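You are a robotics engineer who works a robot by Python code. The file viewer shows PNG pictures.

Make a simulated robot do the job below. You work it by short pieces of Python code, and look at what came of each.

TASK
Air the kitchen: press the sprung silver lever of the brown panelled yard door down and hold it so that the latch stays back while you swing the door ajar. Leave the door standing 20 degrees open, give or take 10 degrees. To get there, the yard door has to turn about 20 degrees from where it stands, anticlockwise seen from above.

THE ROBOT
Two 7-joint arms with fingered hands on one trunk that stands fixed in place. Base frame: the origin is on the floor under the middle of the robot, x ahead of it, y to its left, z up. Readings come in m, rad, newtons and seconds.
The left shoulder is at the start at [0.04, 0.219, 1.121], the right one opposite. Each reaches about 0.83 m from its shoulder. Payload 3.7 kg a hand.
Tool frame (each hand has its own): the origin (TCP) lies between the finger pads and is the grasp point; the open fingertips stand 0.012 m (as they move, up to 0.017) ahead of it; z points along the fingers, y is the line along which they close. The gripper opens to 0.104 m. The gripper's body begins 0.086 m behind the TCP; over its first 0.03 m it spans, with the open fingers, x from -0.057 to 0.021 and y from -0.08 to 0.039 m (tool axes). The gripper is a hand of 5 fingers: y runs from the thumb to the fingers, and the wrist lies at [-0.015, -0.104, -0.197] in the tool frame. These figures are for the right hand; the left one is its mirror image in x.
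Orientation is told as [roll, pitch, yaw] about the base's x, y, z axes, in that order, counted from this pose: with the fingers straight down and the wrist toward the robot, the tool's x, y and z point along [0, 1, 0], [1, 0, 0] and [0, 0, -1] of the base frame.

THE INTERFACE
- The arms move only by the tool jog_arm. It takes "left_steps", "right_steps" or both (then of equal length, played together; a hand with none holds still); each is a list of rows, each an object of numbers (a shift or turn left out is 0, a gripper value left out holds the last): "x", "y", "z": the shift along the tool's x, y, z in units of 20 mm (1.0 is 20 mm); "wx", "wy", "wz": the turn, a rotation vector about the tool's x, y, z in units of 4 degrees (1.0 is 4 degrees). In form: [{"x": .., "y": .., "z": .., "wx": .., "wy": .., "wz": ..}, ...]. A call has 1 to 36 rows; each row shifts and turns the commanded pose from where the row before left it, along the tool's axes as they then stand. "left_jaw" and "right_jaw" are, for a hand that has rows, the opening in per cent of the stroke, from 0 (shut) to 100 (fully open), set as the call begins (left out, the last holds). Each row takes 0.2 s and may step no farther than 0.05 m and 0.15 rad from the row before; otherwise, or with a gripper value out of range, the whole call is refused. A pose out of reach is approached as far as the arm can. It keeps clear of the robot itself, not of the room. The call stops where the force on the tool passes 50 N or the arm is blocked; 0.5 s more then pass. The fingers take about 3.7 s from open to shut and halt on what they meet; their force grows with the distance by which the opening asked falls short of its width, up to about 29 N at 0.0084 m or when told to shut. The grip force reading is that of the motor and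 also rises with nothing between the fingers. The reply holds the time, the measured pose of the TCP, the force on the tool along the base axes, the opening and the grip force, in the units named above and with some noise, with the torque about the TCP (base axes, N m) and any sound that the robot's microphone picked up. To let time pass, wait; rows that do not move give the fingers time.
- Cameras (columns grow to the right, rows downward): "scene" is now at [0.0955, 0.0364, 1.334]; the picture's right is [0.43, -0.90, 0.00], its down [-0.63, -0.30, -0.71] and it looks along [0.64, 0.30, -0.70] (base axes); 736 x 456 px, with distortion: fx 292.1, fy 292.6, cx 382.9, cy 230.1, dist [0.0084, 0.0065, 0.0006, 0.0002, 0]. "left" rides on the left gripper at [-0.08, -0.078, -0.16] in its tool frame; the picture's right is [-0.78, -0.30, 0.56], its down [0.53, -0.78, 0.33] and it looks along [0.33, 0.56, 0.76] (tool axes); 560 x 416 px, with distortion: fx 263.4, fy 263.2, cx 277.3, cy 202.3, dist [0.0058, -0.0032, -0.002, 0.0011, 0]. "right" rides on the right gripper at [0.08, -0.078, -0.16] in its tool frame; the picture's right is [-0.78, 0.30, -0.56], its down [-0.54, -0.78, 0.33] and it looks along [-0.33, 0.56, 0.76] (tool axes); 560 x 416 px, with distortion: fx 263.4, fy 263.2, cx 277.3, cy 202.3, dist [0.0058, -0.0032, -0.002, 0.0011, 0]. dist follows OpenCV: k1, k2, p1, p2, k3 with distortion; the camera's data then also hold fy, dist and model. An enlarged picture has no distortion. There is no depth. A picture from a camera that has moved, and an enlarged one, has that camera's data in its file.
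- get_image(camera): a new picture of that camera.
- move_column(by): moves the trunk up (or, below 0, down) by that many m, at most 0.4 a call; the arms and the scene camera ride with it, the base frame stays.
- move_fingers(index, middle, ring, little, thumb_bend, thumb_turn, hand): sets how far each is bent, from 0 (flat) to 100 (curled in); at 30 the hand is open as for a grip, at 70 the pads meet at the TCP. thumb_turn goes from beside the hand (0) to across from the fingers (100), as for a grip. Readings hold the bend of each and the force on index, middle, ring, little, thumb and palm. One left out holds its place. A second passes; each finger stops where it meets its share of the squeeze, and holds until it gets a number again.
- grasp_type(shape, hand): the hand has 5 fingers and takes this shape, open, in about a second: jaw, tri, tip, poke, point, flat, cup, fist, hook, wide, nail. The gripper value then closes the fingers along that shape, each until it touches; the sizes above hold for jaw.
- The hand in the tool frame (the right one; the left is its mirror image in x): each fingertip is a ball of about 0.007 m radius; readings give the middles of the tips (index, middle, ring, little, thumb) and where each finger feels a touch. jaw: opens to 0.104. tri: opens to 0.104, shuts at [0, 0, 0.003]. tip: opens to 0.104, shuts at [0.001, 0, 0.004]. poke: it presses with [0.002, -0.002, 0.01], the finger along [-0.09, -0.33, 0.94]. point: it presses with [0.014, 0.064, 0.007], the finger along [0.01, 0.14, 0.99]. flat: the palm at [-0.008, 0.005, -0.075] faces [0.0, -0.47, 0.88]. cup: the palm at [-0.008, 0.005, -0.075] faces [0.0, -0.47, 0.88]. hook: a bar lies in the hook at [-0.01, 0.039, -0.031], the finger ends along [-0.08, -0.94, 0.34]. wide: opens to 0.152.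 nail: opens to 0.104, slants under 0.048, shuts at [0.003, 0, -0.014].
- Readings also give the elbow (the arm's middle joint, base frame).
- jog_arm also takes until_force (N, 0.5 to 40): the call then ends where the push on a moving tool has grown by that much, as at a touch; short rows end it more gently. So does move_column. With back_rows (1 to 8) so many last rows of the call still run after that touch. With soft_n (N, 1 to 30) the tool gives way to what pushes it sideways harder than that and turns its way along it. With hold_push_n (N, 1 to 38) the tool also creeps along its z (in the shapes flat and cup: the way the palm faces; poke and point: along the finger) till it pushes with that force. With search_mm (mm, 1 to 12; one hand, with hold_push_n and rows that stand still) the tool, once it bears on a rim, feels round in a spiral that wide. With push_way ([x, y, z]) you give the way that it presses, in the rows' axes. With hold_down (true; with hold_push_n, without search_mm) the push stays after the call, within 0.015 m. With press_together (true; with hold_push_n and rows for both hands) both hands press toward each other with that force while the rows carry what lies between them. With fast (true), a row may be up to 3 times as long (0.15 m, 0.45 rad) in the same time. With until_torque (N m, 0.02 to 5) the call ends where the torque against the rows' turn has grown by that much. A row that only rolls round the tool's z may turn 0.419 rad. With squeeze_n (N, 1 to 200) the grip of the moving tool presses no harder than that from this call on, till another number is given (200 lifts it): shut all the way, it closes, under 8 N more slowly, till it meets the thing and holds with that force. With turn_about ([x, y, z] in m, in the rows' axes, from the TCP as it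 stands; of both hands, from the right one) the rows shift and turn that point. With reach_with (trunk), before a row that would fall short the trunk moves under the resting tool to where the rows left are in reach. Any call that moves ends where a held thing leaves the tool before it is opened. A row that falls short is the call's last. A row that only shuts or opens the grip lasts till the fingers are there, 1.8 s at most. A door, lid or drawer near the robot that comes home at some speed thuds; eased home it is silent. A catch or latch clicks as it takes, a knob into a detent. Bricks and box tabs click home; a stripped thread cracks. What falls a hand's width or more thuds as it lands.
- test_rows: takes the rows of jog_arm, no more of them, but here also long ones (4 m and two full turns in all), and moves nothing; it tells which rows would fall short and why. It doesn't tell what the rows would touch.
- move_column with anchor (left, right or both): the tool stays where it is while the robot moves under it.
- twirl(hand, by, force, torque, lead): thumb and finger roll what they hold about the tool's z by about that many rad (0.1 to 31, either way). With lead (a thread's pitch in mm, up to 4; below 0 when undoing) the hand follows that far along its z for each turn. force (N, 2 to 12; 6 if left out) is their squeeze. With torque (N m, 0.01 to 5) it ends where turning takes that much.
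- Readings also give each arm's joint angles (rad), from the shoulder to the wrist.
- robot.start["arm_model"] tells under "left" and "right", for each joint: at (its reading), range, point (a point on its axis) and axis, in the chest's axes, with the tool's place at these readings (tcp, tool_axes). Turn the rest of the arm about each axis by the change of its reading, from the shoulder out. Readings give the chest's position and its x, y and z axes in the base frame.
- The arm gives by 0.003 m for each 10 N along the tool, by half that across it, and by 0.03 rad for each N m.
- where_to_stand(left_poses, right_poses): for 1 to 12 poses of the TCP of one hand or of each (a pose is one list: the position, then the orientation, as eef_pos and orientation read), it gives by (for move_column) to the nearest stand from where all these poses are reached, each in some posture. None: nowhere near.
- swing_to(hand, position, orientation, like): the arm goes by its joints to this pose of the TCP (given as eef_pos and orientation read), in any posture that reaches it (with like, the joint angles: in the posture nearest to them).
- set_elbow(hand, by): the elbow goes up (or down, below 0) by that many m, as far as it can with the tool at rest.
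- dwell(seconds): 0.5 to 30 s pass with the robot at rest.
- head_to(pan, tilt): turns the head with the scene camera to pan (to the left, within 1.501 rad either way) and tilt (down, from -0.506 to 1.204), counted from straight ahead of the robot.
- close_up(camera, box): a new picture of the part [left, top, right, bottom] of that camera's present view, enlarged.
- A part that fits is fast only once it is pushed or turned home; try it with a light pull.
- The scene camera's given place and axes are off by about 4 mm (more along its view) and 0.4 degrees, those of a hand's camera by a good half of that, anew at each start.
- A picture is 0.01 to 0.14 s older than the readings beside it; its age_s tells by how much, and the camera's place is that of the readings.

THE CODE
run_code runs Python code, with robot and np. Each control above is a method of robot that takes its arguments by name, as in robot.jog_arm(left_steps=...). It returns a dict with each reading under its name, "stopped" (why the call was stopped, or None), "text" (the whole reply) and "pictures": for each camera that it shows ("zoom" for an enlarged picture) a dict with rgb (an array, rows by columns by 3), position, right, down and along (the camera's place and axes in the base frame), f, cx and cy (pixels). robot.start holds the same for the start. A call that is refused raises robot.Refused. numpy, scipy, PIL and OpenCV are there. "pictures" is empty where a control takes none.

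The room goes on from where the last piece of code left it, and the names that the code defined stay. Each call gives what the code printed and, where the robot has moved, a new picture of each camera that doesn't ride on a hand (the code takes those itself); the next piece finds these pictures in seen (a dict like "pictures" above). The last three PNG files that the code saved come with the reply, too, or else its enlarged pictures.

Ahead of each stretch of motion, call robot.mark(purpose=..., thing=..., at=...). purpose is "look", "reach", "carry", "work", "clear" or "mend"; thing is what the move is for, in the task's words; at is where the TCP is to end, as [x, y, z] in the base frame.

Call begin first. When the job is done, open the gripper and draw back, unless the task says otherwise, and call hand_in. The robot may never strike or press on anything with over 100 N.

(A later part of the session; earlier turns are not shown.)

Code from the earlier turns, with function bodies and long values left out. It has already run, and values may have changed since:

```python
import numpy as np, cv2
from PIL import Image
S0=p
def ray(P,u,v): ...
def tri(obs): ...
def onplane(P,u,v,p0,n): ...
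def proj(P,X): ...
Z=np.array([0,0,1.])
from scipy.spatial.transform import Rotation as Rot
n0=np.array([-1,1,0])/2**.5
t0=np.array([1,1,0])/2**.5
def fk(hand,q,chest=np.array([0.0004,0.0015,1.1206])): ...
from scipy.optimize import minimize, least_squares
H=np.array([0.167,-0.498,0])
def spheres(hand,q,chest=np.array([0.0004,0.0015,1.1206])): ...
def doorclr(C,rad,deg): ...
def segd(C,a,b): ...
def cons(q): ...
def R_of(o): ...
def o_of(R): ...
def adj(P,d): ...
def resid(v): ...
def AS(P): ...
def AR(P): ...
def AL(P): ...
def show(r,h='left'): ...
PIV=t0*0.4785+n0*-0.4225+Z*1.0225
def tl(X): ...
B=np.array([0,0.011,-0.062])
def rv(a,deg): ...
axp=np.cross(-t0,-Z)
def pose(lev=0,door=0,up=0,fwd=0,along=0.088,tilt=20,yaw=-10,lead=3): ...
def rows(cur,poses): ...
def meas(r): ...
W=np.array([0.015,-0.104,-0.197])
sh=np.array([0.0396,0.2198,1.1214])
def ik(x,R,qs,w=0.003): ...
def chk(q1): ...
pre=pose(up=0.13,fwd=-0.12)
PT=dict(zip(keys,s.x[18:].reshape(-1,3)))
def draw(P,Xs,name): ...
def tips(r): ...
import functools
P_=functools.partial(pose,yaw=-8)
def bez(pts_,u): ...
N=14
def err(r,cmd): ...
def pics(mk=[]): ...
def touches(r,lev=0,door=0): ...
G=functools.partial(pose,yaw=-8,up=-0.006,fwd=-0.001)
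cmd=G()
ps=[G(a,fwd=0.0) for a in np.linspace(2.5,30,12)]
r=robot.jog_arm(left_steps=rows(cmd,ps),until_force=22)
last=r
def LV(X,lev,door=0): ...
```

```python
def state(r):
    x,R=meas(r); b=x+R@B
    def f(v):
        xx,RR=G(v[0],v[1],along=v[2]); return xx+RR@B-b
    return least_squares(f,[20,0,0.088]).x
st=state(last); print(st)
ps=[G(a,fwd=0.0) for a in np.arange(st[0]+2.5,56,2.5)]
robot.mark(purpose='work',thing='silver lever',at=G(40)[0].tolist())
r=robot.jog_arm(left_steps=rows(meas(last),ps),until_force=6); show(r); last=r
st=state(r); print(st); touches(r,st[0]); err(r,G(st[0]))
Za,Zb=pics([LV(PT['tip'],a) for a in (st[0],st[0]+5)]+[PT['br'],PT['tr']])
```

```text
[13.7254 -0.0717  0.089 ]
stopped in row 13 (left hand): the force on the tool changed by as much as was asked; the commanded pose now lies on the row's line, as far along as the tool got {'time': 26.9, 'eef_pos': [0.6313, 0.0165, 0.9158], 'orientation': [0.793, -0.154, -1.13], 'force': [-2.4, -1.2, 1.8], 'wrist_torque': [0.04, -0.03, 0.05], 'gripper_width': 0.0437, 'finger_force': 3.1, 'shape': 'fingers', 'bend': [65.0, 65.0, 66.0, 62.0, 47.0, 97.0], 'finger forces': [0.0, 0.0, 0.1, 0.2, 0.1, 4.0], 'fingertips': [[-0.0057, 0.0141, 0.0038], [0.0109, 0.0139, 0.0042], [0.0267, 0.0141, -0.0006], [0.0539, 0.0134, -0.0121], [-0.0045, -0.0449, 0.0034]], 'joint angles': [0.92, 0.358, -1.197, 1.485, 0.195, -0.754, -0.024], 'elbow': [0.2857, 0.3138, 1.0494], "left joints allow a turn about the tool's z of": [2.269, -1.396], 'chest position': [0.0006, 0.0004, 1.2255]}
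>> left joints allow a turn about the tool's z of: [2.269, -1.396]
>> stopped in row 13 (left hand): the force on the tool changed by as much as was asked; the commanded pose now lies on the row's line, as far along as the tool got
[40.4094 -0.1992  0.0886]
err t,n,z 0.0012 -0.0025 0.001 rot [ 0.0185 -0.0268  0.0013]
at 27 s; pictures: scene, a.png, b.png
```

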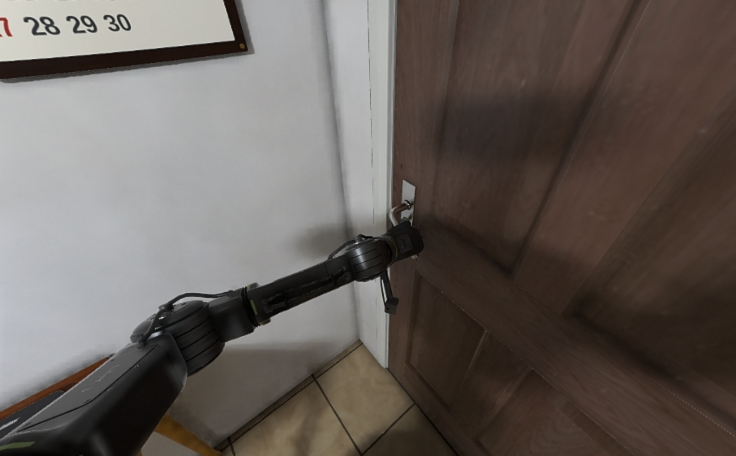

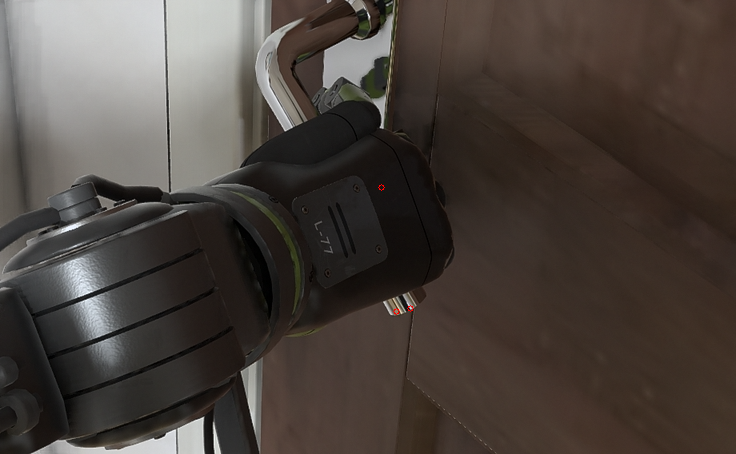

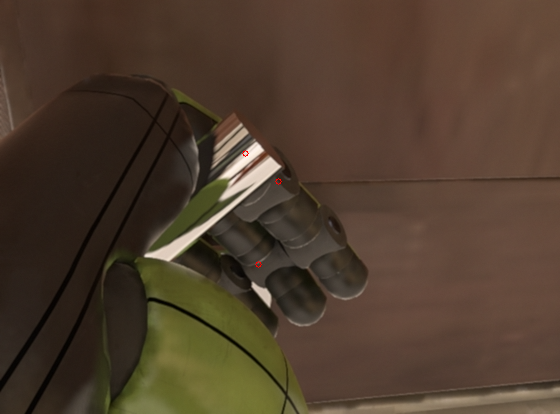

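```python
x0,Rr0=meas(last)
def mv(p,lev,door):
    return LV(p[0],lev,door), rv(Z,door)@rv(axp,lev)@p[1]
P40=(x0,Rr0)
angs=[0.3,0.8]+list(np.arange(1.5,18.6,1.0))+[19.0,19.35,19.6,19.8,19.93,20.0]
ps=[mv(P40,0.4,a) for a in angs]
print(robot.test_rows(left_steps=rows(P40,ps))['text'])
robot.mark(purpose='work',thing='yard door',at=ps[-1][0].tolist())
r=robot.jog_arm(left_steps=rows(P40,ps),until_force=15); show(r); last=r
st=state(r); print(st); touches(r,st[0],st[1]); err(r,ps[-1]); print(r['right_force'],r['right_elbow'])
Za,Zb=pics([LV(PT['tip'],st[0],st[1])]+[LV(PT[k],0,st[1]) for k in('br','tr','tl')])
```

```text
every row is in reach
left fingertips at the last pose, as now bent (base frame): [[0.438, 0.136, 0.911], [0.445, 0.146, 0.923], [0.45, 0.153, 0.937], [0.453, 0.164, 0.964], [0.397, 0.178, 0.904]]
None {'time': 37.6, 'eef_pos': [0.4291, 0.1441, 0.9168], 'orientation': [0.8, -0.149, -0.79], 'force': [-0.4, -3.2, 3.5], 'wrist_torque': [0.05, 0.03, 0.02], 'gripper_width': 0.0441, 'finger_force': 2.5, 'shape': 'fingers', 'bend': [65.0, 65.0, 66.0, 62.0, 47.0, 97.0], 'finger forces': [0.3, 0.1, 0.1, 0.0, 0.0, 5.0], 'fingertips': [[-0.0043, 0.0147, 0.0039], [0.0109, 0.0139, 0.0042], [0.0267, 0.0141, -0.0006], [0.0539, 0.0134, -0.0121], [-0.0045, -0.0449, 0.0034]], 'joint angles': [0.457, 0.735, -1.131, 2.313, -0.291, -1.353, 0.309], 'elbow': [0.1586, 0.4184, 1.0115], "left joints allow a turn about the tool's z of": [4.538, -2.269], 'chest position': [0.0013, 0.0005, 1.2256]}
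>> left joints allow a turn about the tool's z of: [4.538, -2.269]
[40.167  19.6743  0.088 ]
err t,n,z 0.0004 -0.0016 0.0011 rot [ 0.0021  0.0016 -0.008 ]
[0.3, 0.2, -0.1] [0.1184, -0.361, 1.5031]
at 38 s; pictures: scene, a.png, b.png
```

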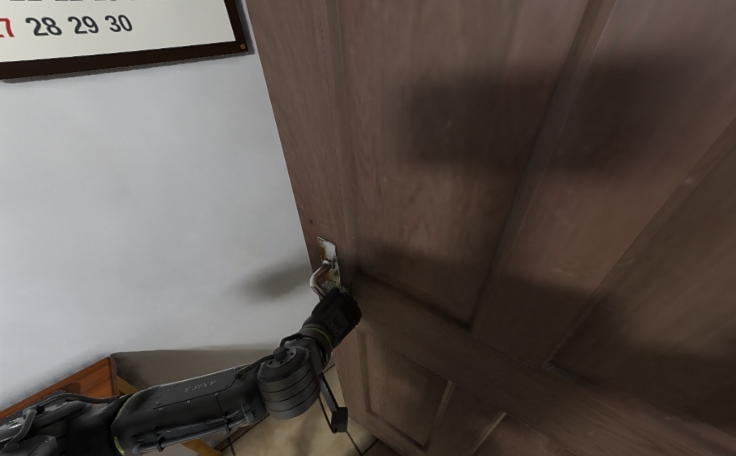

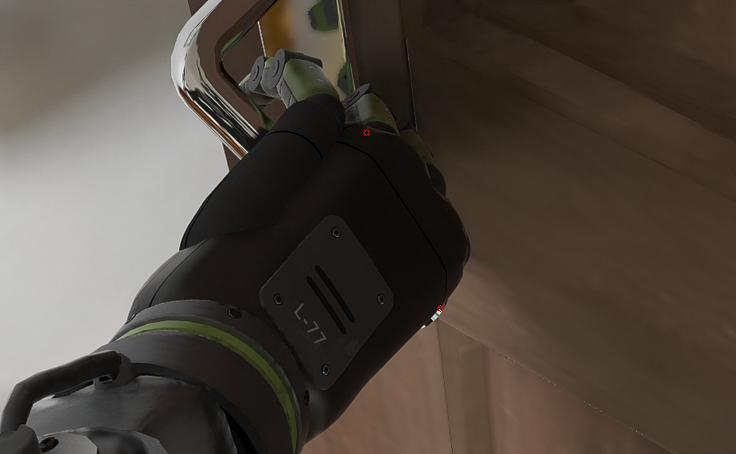

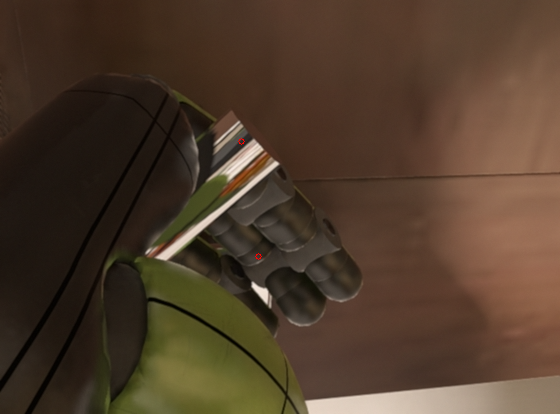

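```python
cmd=ps[-1]; dA=19.7
piv=LV(PIV,0,dA); ax=rv(Z,dA)@axp; nd=rv(Z,dA)@n0; td=rv(Z,dA)@t0
def back(a,up=0):
    Q=rv(ax,-a); return piv+Q@(cmd[0]-piv)+Z*up, Q@cmd[1]
ps=[back(a) for a in [1.5,4,7,10.5,14,17.5,21,24.5,28,31,34,36.5,38.5,40.5]]+[back(40.5,u) for u in(0.004,0.009,0.015)]
print(robot.test_rows(left_steps=rows(cmd,ps))['text'])
robot.mark(purpose='clear',thing='silver lever',at=ps[-1][0].tolist())
r=robot.jog_arm(left_steps=rows(cmd,ps)); show(r); last=r
touches(r,0,dA); err(r,ps[-1])
Za,Zb=pics([LV(PT[k],0,dA) for k in('tip','br','tr','tl')])
```

```text
every row is in reach
left fingertips at the last pose, as now bent (base frame): [[0.411, 0.078, 0.97], [0.419, 0.09, 0.971], [0.426, 0.104, 0.976], [0.436, 0.129, 0.989], [0.365, 0.11, 0.951]]
None {'time': 41.5, 'eef_pos': [0.4006, 0.0887, 0.9701], 'orientation': [0.096, -0.343, -0.606], 'force': [-0.5, 0.4, -0.7], 'wrist_torque': [0.01, 0.01, -0.01], 'gripper_width': 0.0438, 'finger_force': 0.1, 'shape': 'fingers', 'bend': [65.0, 65.0, 66.0, 62.0, 47.0, 97.0], 'finger forces': [0.0, 0.1, 0.1, 0.0, 0.0, 0.0], 'fingertips': [[-0.0061, 0.0146, 0.0037], [0.0109, 0.0139, 0.0042], [0.0267, 0.0141, -0.0006], [0.0539, 0.0134, -0.0121], [-0.0045, -0.0449, 0.0034]], 'joint angles': [0.475, 0.798, -0.84, 2.44, 0.318, -1.183, 0.628], 'elbow': [0.1541, 0.4351, 1.025], "left joints allow a turn about the tool's z of": [5.061, -1.396], 'chest position': [0.0006, 0.0004, 1.2256]}
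>> left joints allow a turn about the tool's z of: [5.061, -1.396]
>> heard: thud
err t,n,z 0.0019 0.0011 0.0009 rot [-0.003  -0.0071 -0.0013]
at 41 s; pictures: scene, a.png, b.png
```

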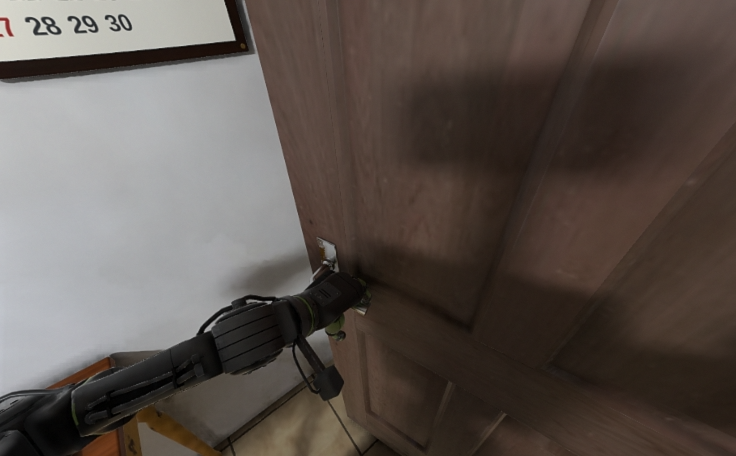

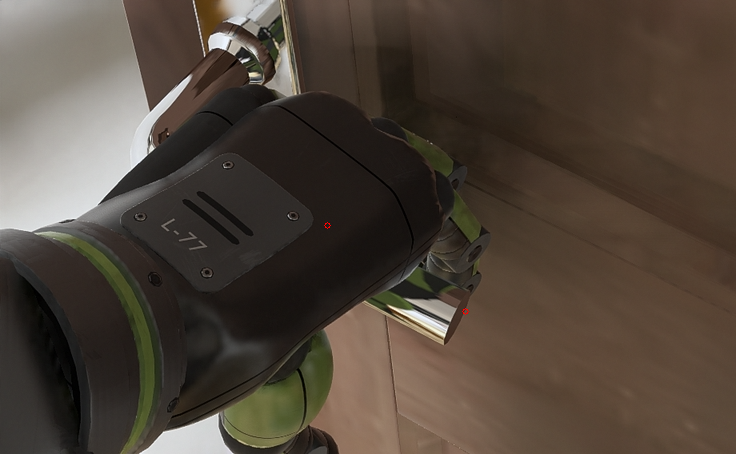

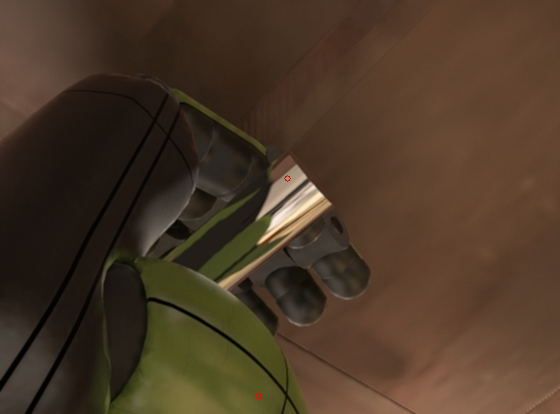

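```python
cmd=ps[-1]
xe=np.array([0.385,0.30,1.10])
ps=[(cmd[0]+Z*u+nd*d,cmd[1]) for u,d in[(0.007,-0.0005),(0.016,-0.001),(0.026,-0.001),(0.037,-0.001),(0.049,-0.0005),(0.062,0.0)]]
a=ps[-1][0]
for u in [0.1,0.2,0.3,0.4,0.5,0.6,0.7,0.8,0.88,0.94,0.98,1]:
    ps.append((bez([a,a+Z*0.055,a+Z*0.065+td*0.04+nd*0.03,xe],u),cmd[1]))
for p in ps:
    d=p[0]-piv; print(np.array([d@td,d@nd,d[2]]).round(3),end=' ')
t=robot.test_rows(left_steps=rows(cmd,ps))['text']; print(t)
if t.startswith('every row'):
    robot.mark(purpose='clear',thing='silver lever',at=xe.tolist())
    r=robot.jog_arm(left_steps=rows(cmd,ps)); show(r); last=r
    Za=AS(robot.close_up(camera='scene',box=[270,225,410,330])['pictures']['zoom']); draw(Za,[LV(PT[k],0,dA) for k in('tip','br','bl','tr','tl')],'a.png')
    Image.fromarray(robot.get_image(camera='right')['pictures']['right']['rgb']).save('b.png')
    Image.fromarray(robot.get_image(camera='left')['pictures']['left']['rgb']).save('c.png')
```

```text
[-0.085 -0.009 -0.046] [-0.085 -0.01  -0.037] [-0.085 -0.01  -0.027] [-0.085 -0.01  -0.016] [-0.085 -0.009 -0.004] [-0.085 -0.009  0.009] [-0.083 -0.008  0.024] [-0.079 -0.005  0.037] [-0.072 -0.     0.047] [-0.061  0.007  0.056] [-0.046  0.016  0.062] [-0.027  0.027  0.067] [-0.003  0.041  0.071] [0.026 0.057 0.074] [0.054 0.071 0.076] [0.077 0.083 0.077] [0.093 0.092 0.077] [0.102 0.096 0.078] left hand would fall short: row 8, 10, 11 (row 8: joint 4 at its end (1 is at the shoulder); short by 0.008 m and 0.0 rad; another posture of the arm reaches the last pose; with reach_with the robot looks for a place from which the rows are in reach)
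left fingertips at the last pose, as now bent (base frame): [[0.395, 0.29, 1.099], [0.404, 0.304, 1.101], [0.412, 0.318, 1.106], [0.422, 0.343, 1.119], [0.35, 0.324, 1.081]]
at 41 s; pictures: scene
```

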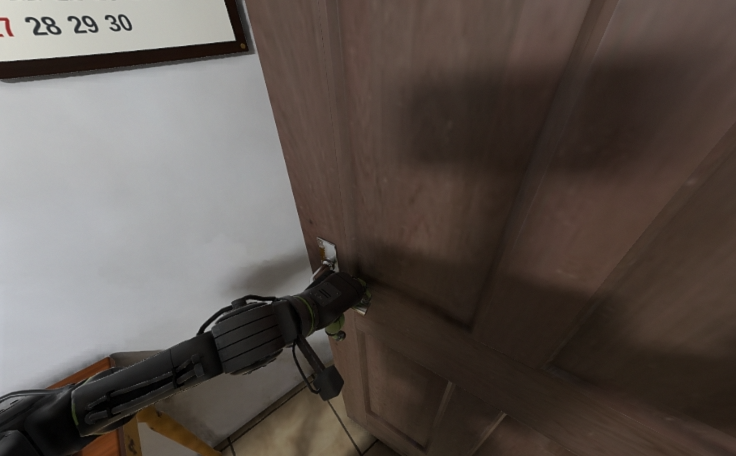

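```python
ps=[(cmd[0]+Z*u+nd*d,cmd[1]) for u,d in[(0.007,-0.0005),(0.016,-0.001),(0.026,-0.001),(0.037,-0.001),(0.049,-0.0005),(0.062,0.0)]]
K=np.array([0.0148,0.052,-0.029]); a=ps[-1][0]+cmd[1]@K; ke=xe+cmd[1]@K+Z*0.01
for u in [0.1,0.2,0.3,0.4,0.5,0.6,0.7,0.8,0.88,0.94,0.98,1]:
    w=1-(1-u)**2
    Rn=rv(Z,-9*w)@rv(td,14*w)@cmd[1]
    ps.append((bez([a,a+Z*0.055,a+Z*0.065+td*0.04+nd*0.03,ke],u)-Rn@K,Rn))
for p in ps:
    o=[]
    for v in (K,[0.005,0.045,-0.085],[0.058,0.028,-0.05],[0.011,0.014,0.004],[-0.0045,-0.045,0.0034]):
        d=p[0]+p[1]@np.array(v)-piv; o.append(np.array([d@td,d@nd,d[2]]).round(3))
    print(*o,np.linalg.norm(p[0]+p[1]@W-sh-Z*0.105).round(3))
t=robot.test_rows(left_steps=rows(cmd,ps))['text']; print(t)
if t.startswith('every row'):
    robot.mark(purpose='clear',thing='silver lever',at=ps[-1][0].tolist())
    r=robot.jog_arm(left_steps=rows(cmd,ps)); show(r); last=r
    Za=AS(robot.close_up(camera='scene',box=[270,225,410,330])['pictures']['zoom']); draw(Za,[LV(PT[k],0,dA) for k in('tip','br','bl','tr','tl')],'a.png')
    Image.fromarray(robot.get_image(camera='right')['pictures']['right']['rgb']).save('b.png')
    Image.fromarray(robot.get_image(camera='left')['pictures']['left']['rgb']).save('c.png')
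```

```text
[-0.079 -0.05  -0.001] [-0.09  -0.023  0.049] [-0.034 -0.026  0.015] [-0.076 -0.025 -0.045] [-0.082  0.032 -0.065] 0.249
[-0.079 -0.05   0.008] [-0.09  -0.023  0.058] [-0.034 -0.026  0.024] [-0.076 -0.025 -0.036] [-0.082  0.032 -0.056] 0.246
[-0.079 -0.05   0.018] [-0.09  -0.023  0.068] [-0.034 -0.026  0.034] [-0.076 -0.025 -0.026] [-0.082  0.032 -0.046] 0.242
[-0.079 -0.05   0.029] [-0.09  -0.023  0.079] [-0.034 -0.026  0.045] [-0.076 -0.025 -0.015] [-0.082  0.032 -0.035] 0.239
[-0.079 -0.05   0.041] [-0.09  -0.023  0.091] [-0.034 -0.026  0.057] [-0.076 -0.025 -0.003] [-0.082  0.032 -0.023] 0.235
[-0.079 -0.049  0.054] [-0.09  -0.022  0.104] [-0.034 -0.025  0.07 ] [-0.076 -0.024  0.01 ] [-0.082  0.033 -0.01 ] 0.232
[-0.078 -0.048  0.07 ] [-0.088 -0.023  0.12 ] [-0.032 -0.027  0.086] [-0.074 -0.022  0.027] [-0.078  0.037  0.009] 0.235
[-0.074 -0.045  0.082] [-0.083 -0.023  0.134] [-0.027 -0.026  0.1  ] [-0.069 -0.017  0.041] [-0.072  0.042  0.026] 0.24
[-0.066 -0.041  0.093] [-0.076 -0.019  0.145] [-0.019 -0.023  0.112] [-0.061 -0.011  0.053] [-0.062  0.049  0.04 ] 0.245
[-0.056 -0.034  0.102] [-0.064 -0.014  0.155] [-0.008 -0.017  0.121] [-0.049 -0.003  0.062] [-0.049  0.057  0.051] 0.25
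[-0.041 -0.025  0.109] [-0.049 -0.006  0.163] [ 0.007 -0.01   0.129] [-0.034  0.007  0.071] [-0.033  0.067  0.061] 0.255
[-0.021 -0.014  0.115] [-0.03   0.004  0.169] [0.026 0.    0.136] [-0.014  0.019  0.077] [-0.012  0.079  0.069] 0.262
[0.003 0.    0.12 ] [-0.006  0.017  0.175] [0.05  0.013 0.141] [0.011 0.033 0.083] [0.013 0.094 0.076] 0.269
[0.032 0.016 0.125] [0.023 0.032 0.179] [0.08  0.029 0.146] [0.04  0.049 0.088] [0.043 0.11  0.082] 0.281
[0.059 0.031 0.128] [0.051 0.046 0.183] [0.107 0.043 0.149] [0.068 0.064 0.092] [0.071 0.125 0.086] 0.293
[0.082 0.043 0.131] [0.074 0.058 0.185] [0.13  0.055 0.152] [0.091 0.076 0.094] [0.094 0.137 0.088] 0.305
[0.099 0.051 0.132] [0.09  0.067 0.187] [0.147 0.063 0.153] [0.108 0.085 0.096] [0.111 0.146 0.09 ] 0.315
[0.108 0.056 0.133] [0.099 0.071 0.188] [0.156 0.068 0.154] [0.116 0.089 0.097] [0.12  0.15  0.091] 0.32
every row is in reach
left fingertips at the last pose, as now bent (base frame): [[0.387, 0.301, 1.117], [0.398, 0.313, 1.118], [0.409, 0.325, 1.123], [0.425, 0.346, 1.136], [0.345, 0.342, 1.113]]
None {'time': 46.2, 'eef_pos': [0.3819, 0.313, 1.1194], 'orientation': [0.053, -0.101, -0.752], 'force': [0.7, 0.7, 0.6], 'wrist_torque': [0.03, 0.02, 0.0], 'gripper_width': 0.0438, 'finger_force': 0.0, 'shape': 'fingers', 'bend': [65.0, 65.0, 66.0, 62.0, 47.0, 97.0], 'finger forces': [0.0, 0.0, 0.0, 0.0, 0.0, 0.0], 'fingertips': [[-0.0061, 0.0146, 0.0037], [0.0109, 0.0139, 0.0042], [0.0267, 0.0141, -0.0006], [0.0539, 0.0134, -0.0121], [-0.0045, -0.0449, 0.0034]], 'joint angles': [0.503, 1.745, -0.307, 2.169, 1.941, -0.911, -0.271], 'elbow': [0.0337, 0.5324, 1.2784], "left joints allow a turn about the tool's z of": [3.142, -2.967], 'chest position': [0.0022, 0.0018, 1.2254]}
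>> left joints allow a turn about the tool's z of: [3.142, -2.967]
at 46 s; pictures: scene, a.png, b.png, c.png
```

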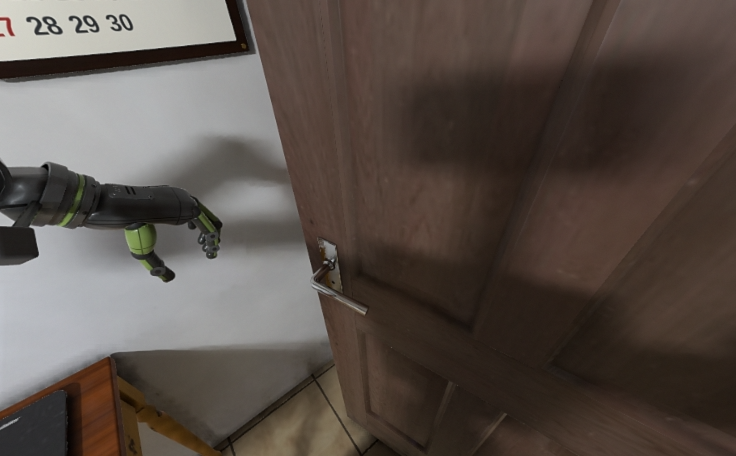

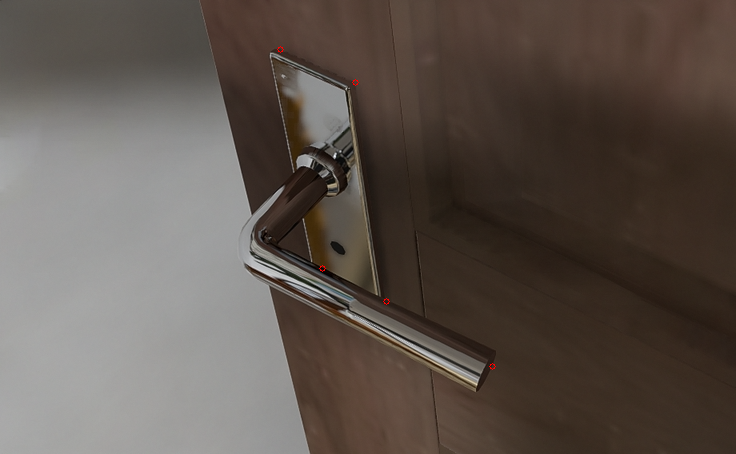

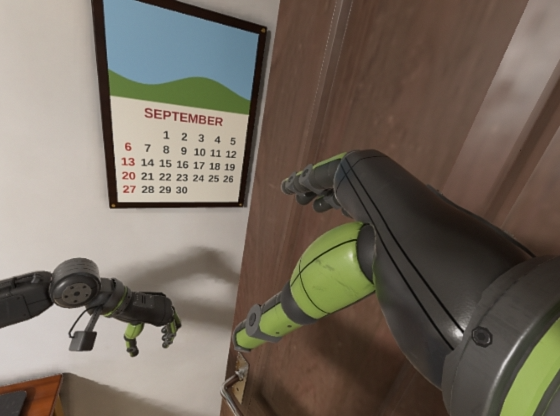

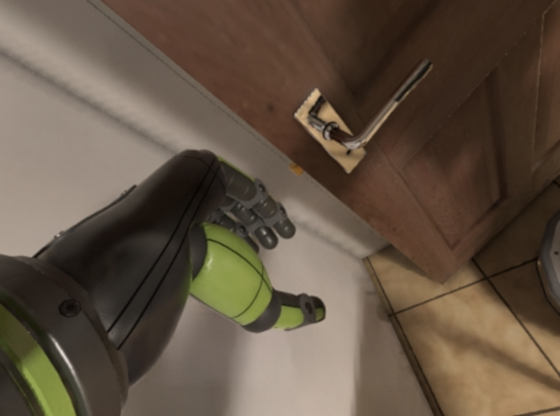

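```python
robot.mark(purpose='clear',thing='silver lever',at=list(last['left_eef_pos']))
r=robot.jog_arm(left_steps=[{'x':0}]*4,left_jaw=100); show(r); last=r; print(r['right_force'],r['right_finger forces'])
Zc=AS(robot.close_up(camera='scene',box=[270,225,410,330])['pictures']['zoom']); draw(Zc,[LV(PT[k],0,20) for k in('tip','tr','tl')],'a.png')
g=lambda P:cv2.cvtColor(P['rgb'],cv2.COLOR_RGB2GRAY).astype(np.float32)
print('shift px',cv2.phaseCorrelate(g(Za),g(Zc)))
print('angle',least_squares(lambda v:np.concatenate([proj(Za,LV(PT[k],0,v[0]))-uv for k,uv in[('tl',(271,53)),('tr',(347,89)),('tip',(486,370))]]),[20]).x)
S9=AS(robot.get_image(camera='scene')['pictures']['scene'])
print('scale corner',onplane(AS(S0),172,260,[0,0,.77],Z),onplane(S9,66,391,[0,0,.77],Z))
C,rad=spheres('right',r['right_joint angles'],np.array(r['chest position'])); print('right arm to door',doorclr(C,rad,20).min())
```

```text
None {'time': 47.2, 'eef_pos': [0.3819, 0.3129, 1.1196], 'orientation': [0.054, -0.101, -0.751], 'force': [0.0, -0.1, -0.4], 'mean force': [-0.25, -0.18, 0.34], 'wrist_torque': [0.01, 0.0, 0.0], 'gripper_width': 0.0402, 'finger_force': 0.0, 'shape': 'hook', 'bend': [60.0, 53.0, 58.0, 67.0, 76.0, 14.0], 'finger forces': [0.0, 0.1, 0.1, 0.0, 0.0, 0.0], 'fingertips': [[-0.0082, 0.0329, -0.0176], [0.0103, 0.0363, -0.011], [0.0279, 0.0304, -0.0159], [0.046, 0.0216, -0.0304], [-0.0503, 0.0484, -0.0414]], 'joint angles': [0.504, 1.745, -0.307, 2.169, 1.941, -0.911, -0.271], 'elbow': [0.0337, 0.5324, 1.2778], "left joints allow a turn about the tool's z of": [3.142, -2.967], 'chest position': [0.0021, 0.0017, 1.2254]}
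>> left joints allow a turn about the tool's z of: [3.142, -2.967]
[-0.2, -0.7, -0.5] [0.1, 0.0, 0.0, 0.0, 0.0, 0.0]
shift px ((-0.05956463248719501, -0.014978983031681992), 0.9346484820895725)
angle [20.0458]
scale corner [0.2887 0.7047 0.77  ] [0.2873 0.7004 0.77  ]
right arm to door 0.048211353216530306
at 47 s; pictures: scene, a.png
```

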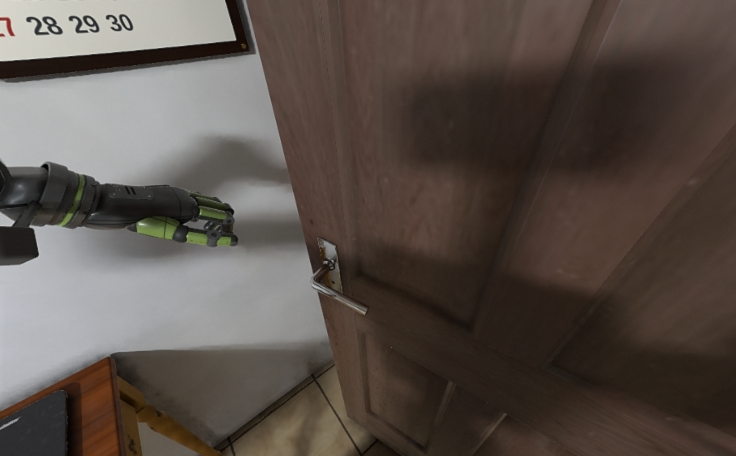

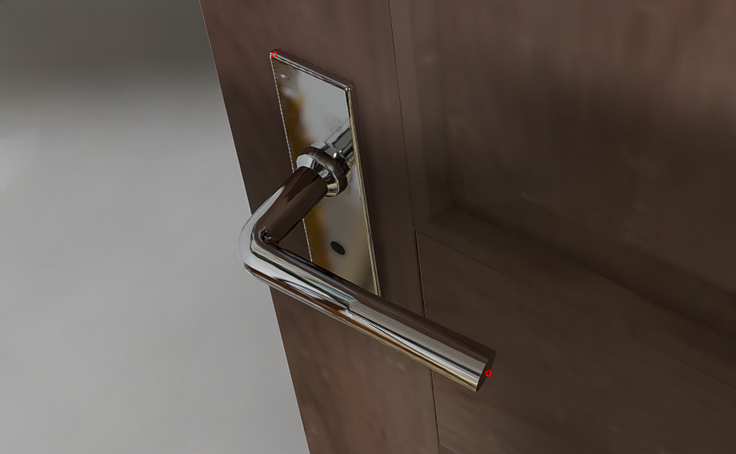

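Request:
hand_in()

```text
Handed in.
```

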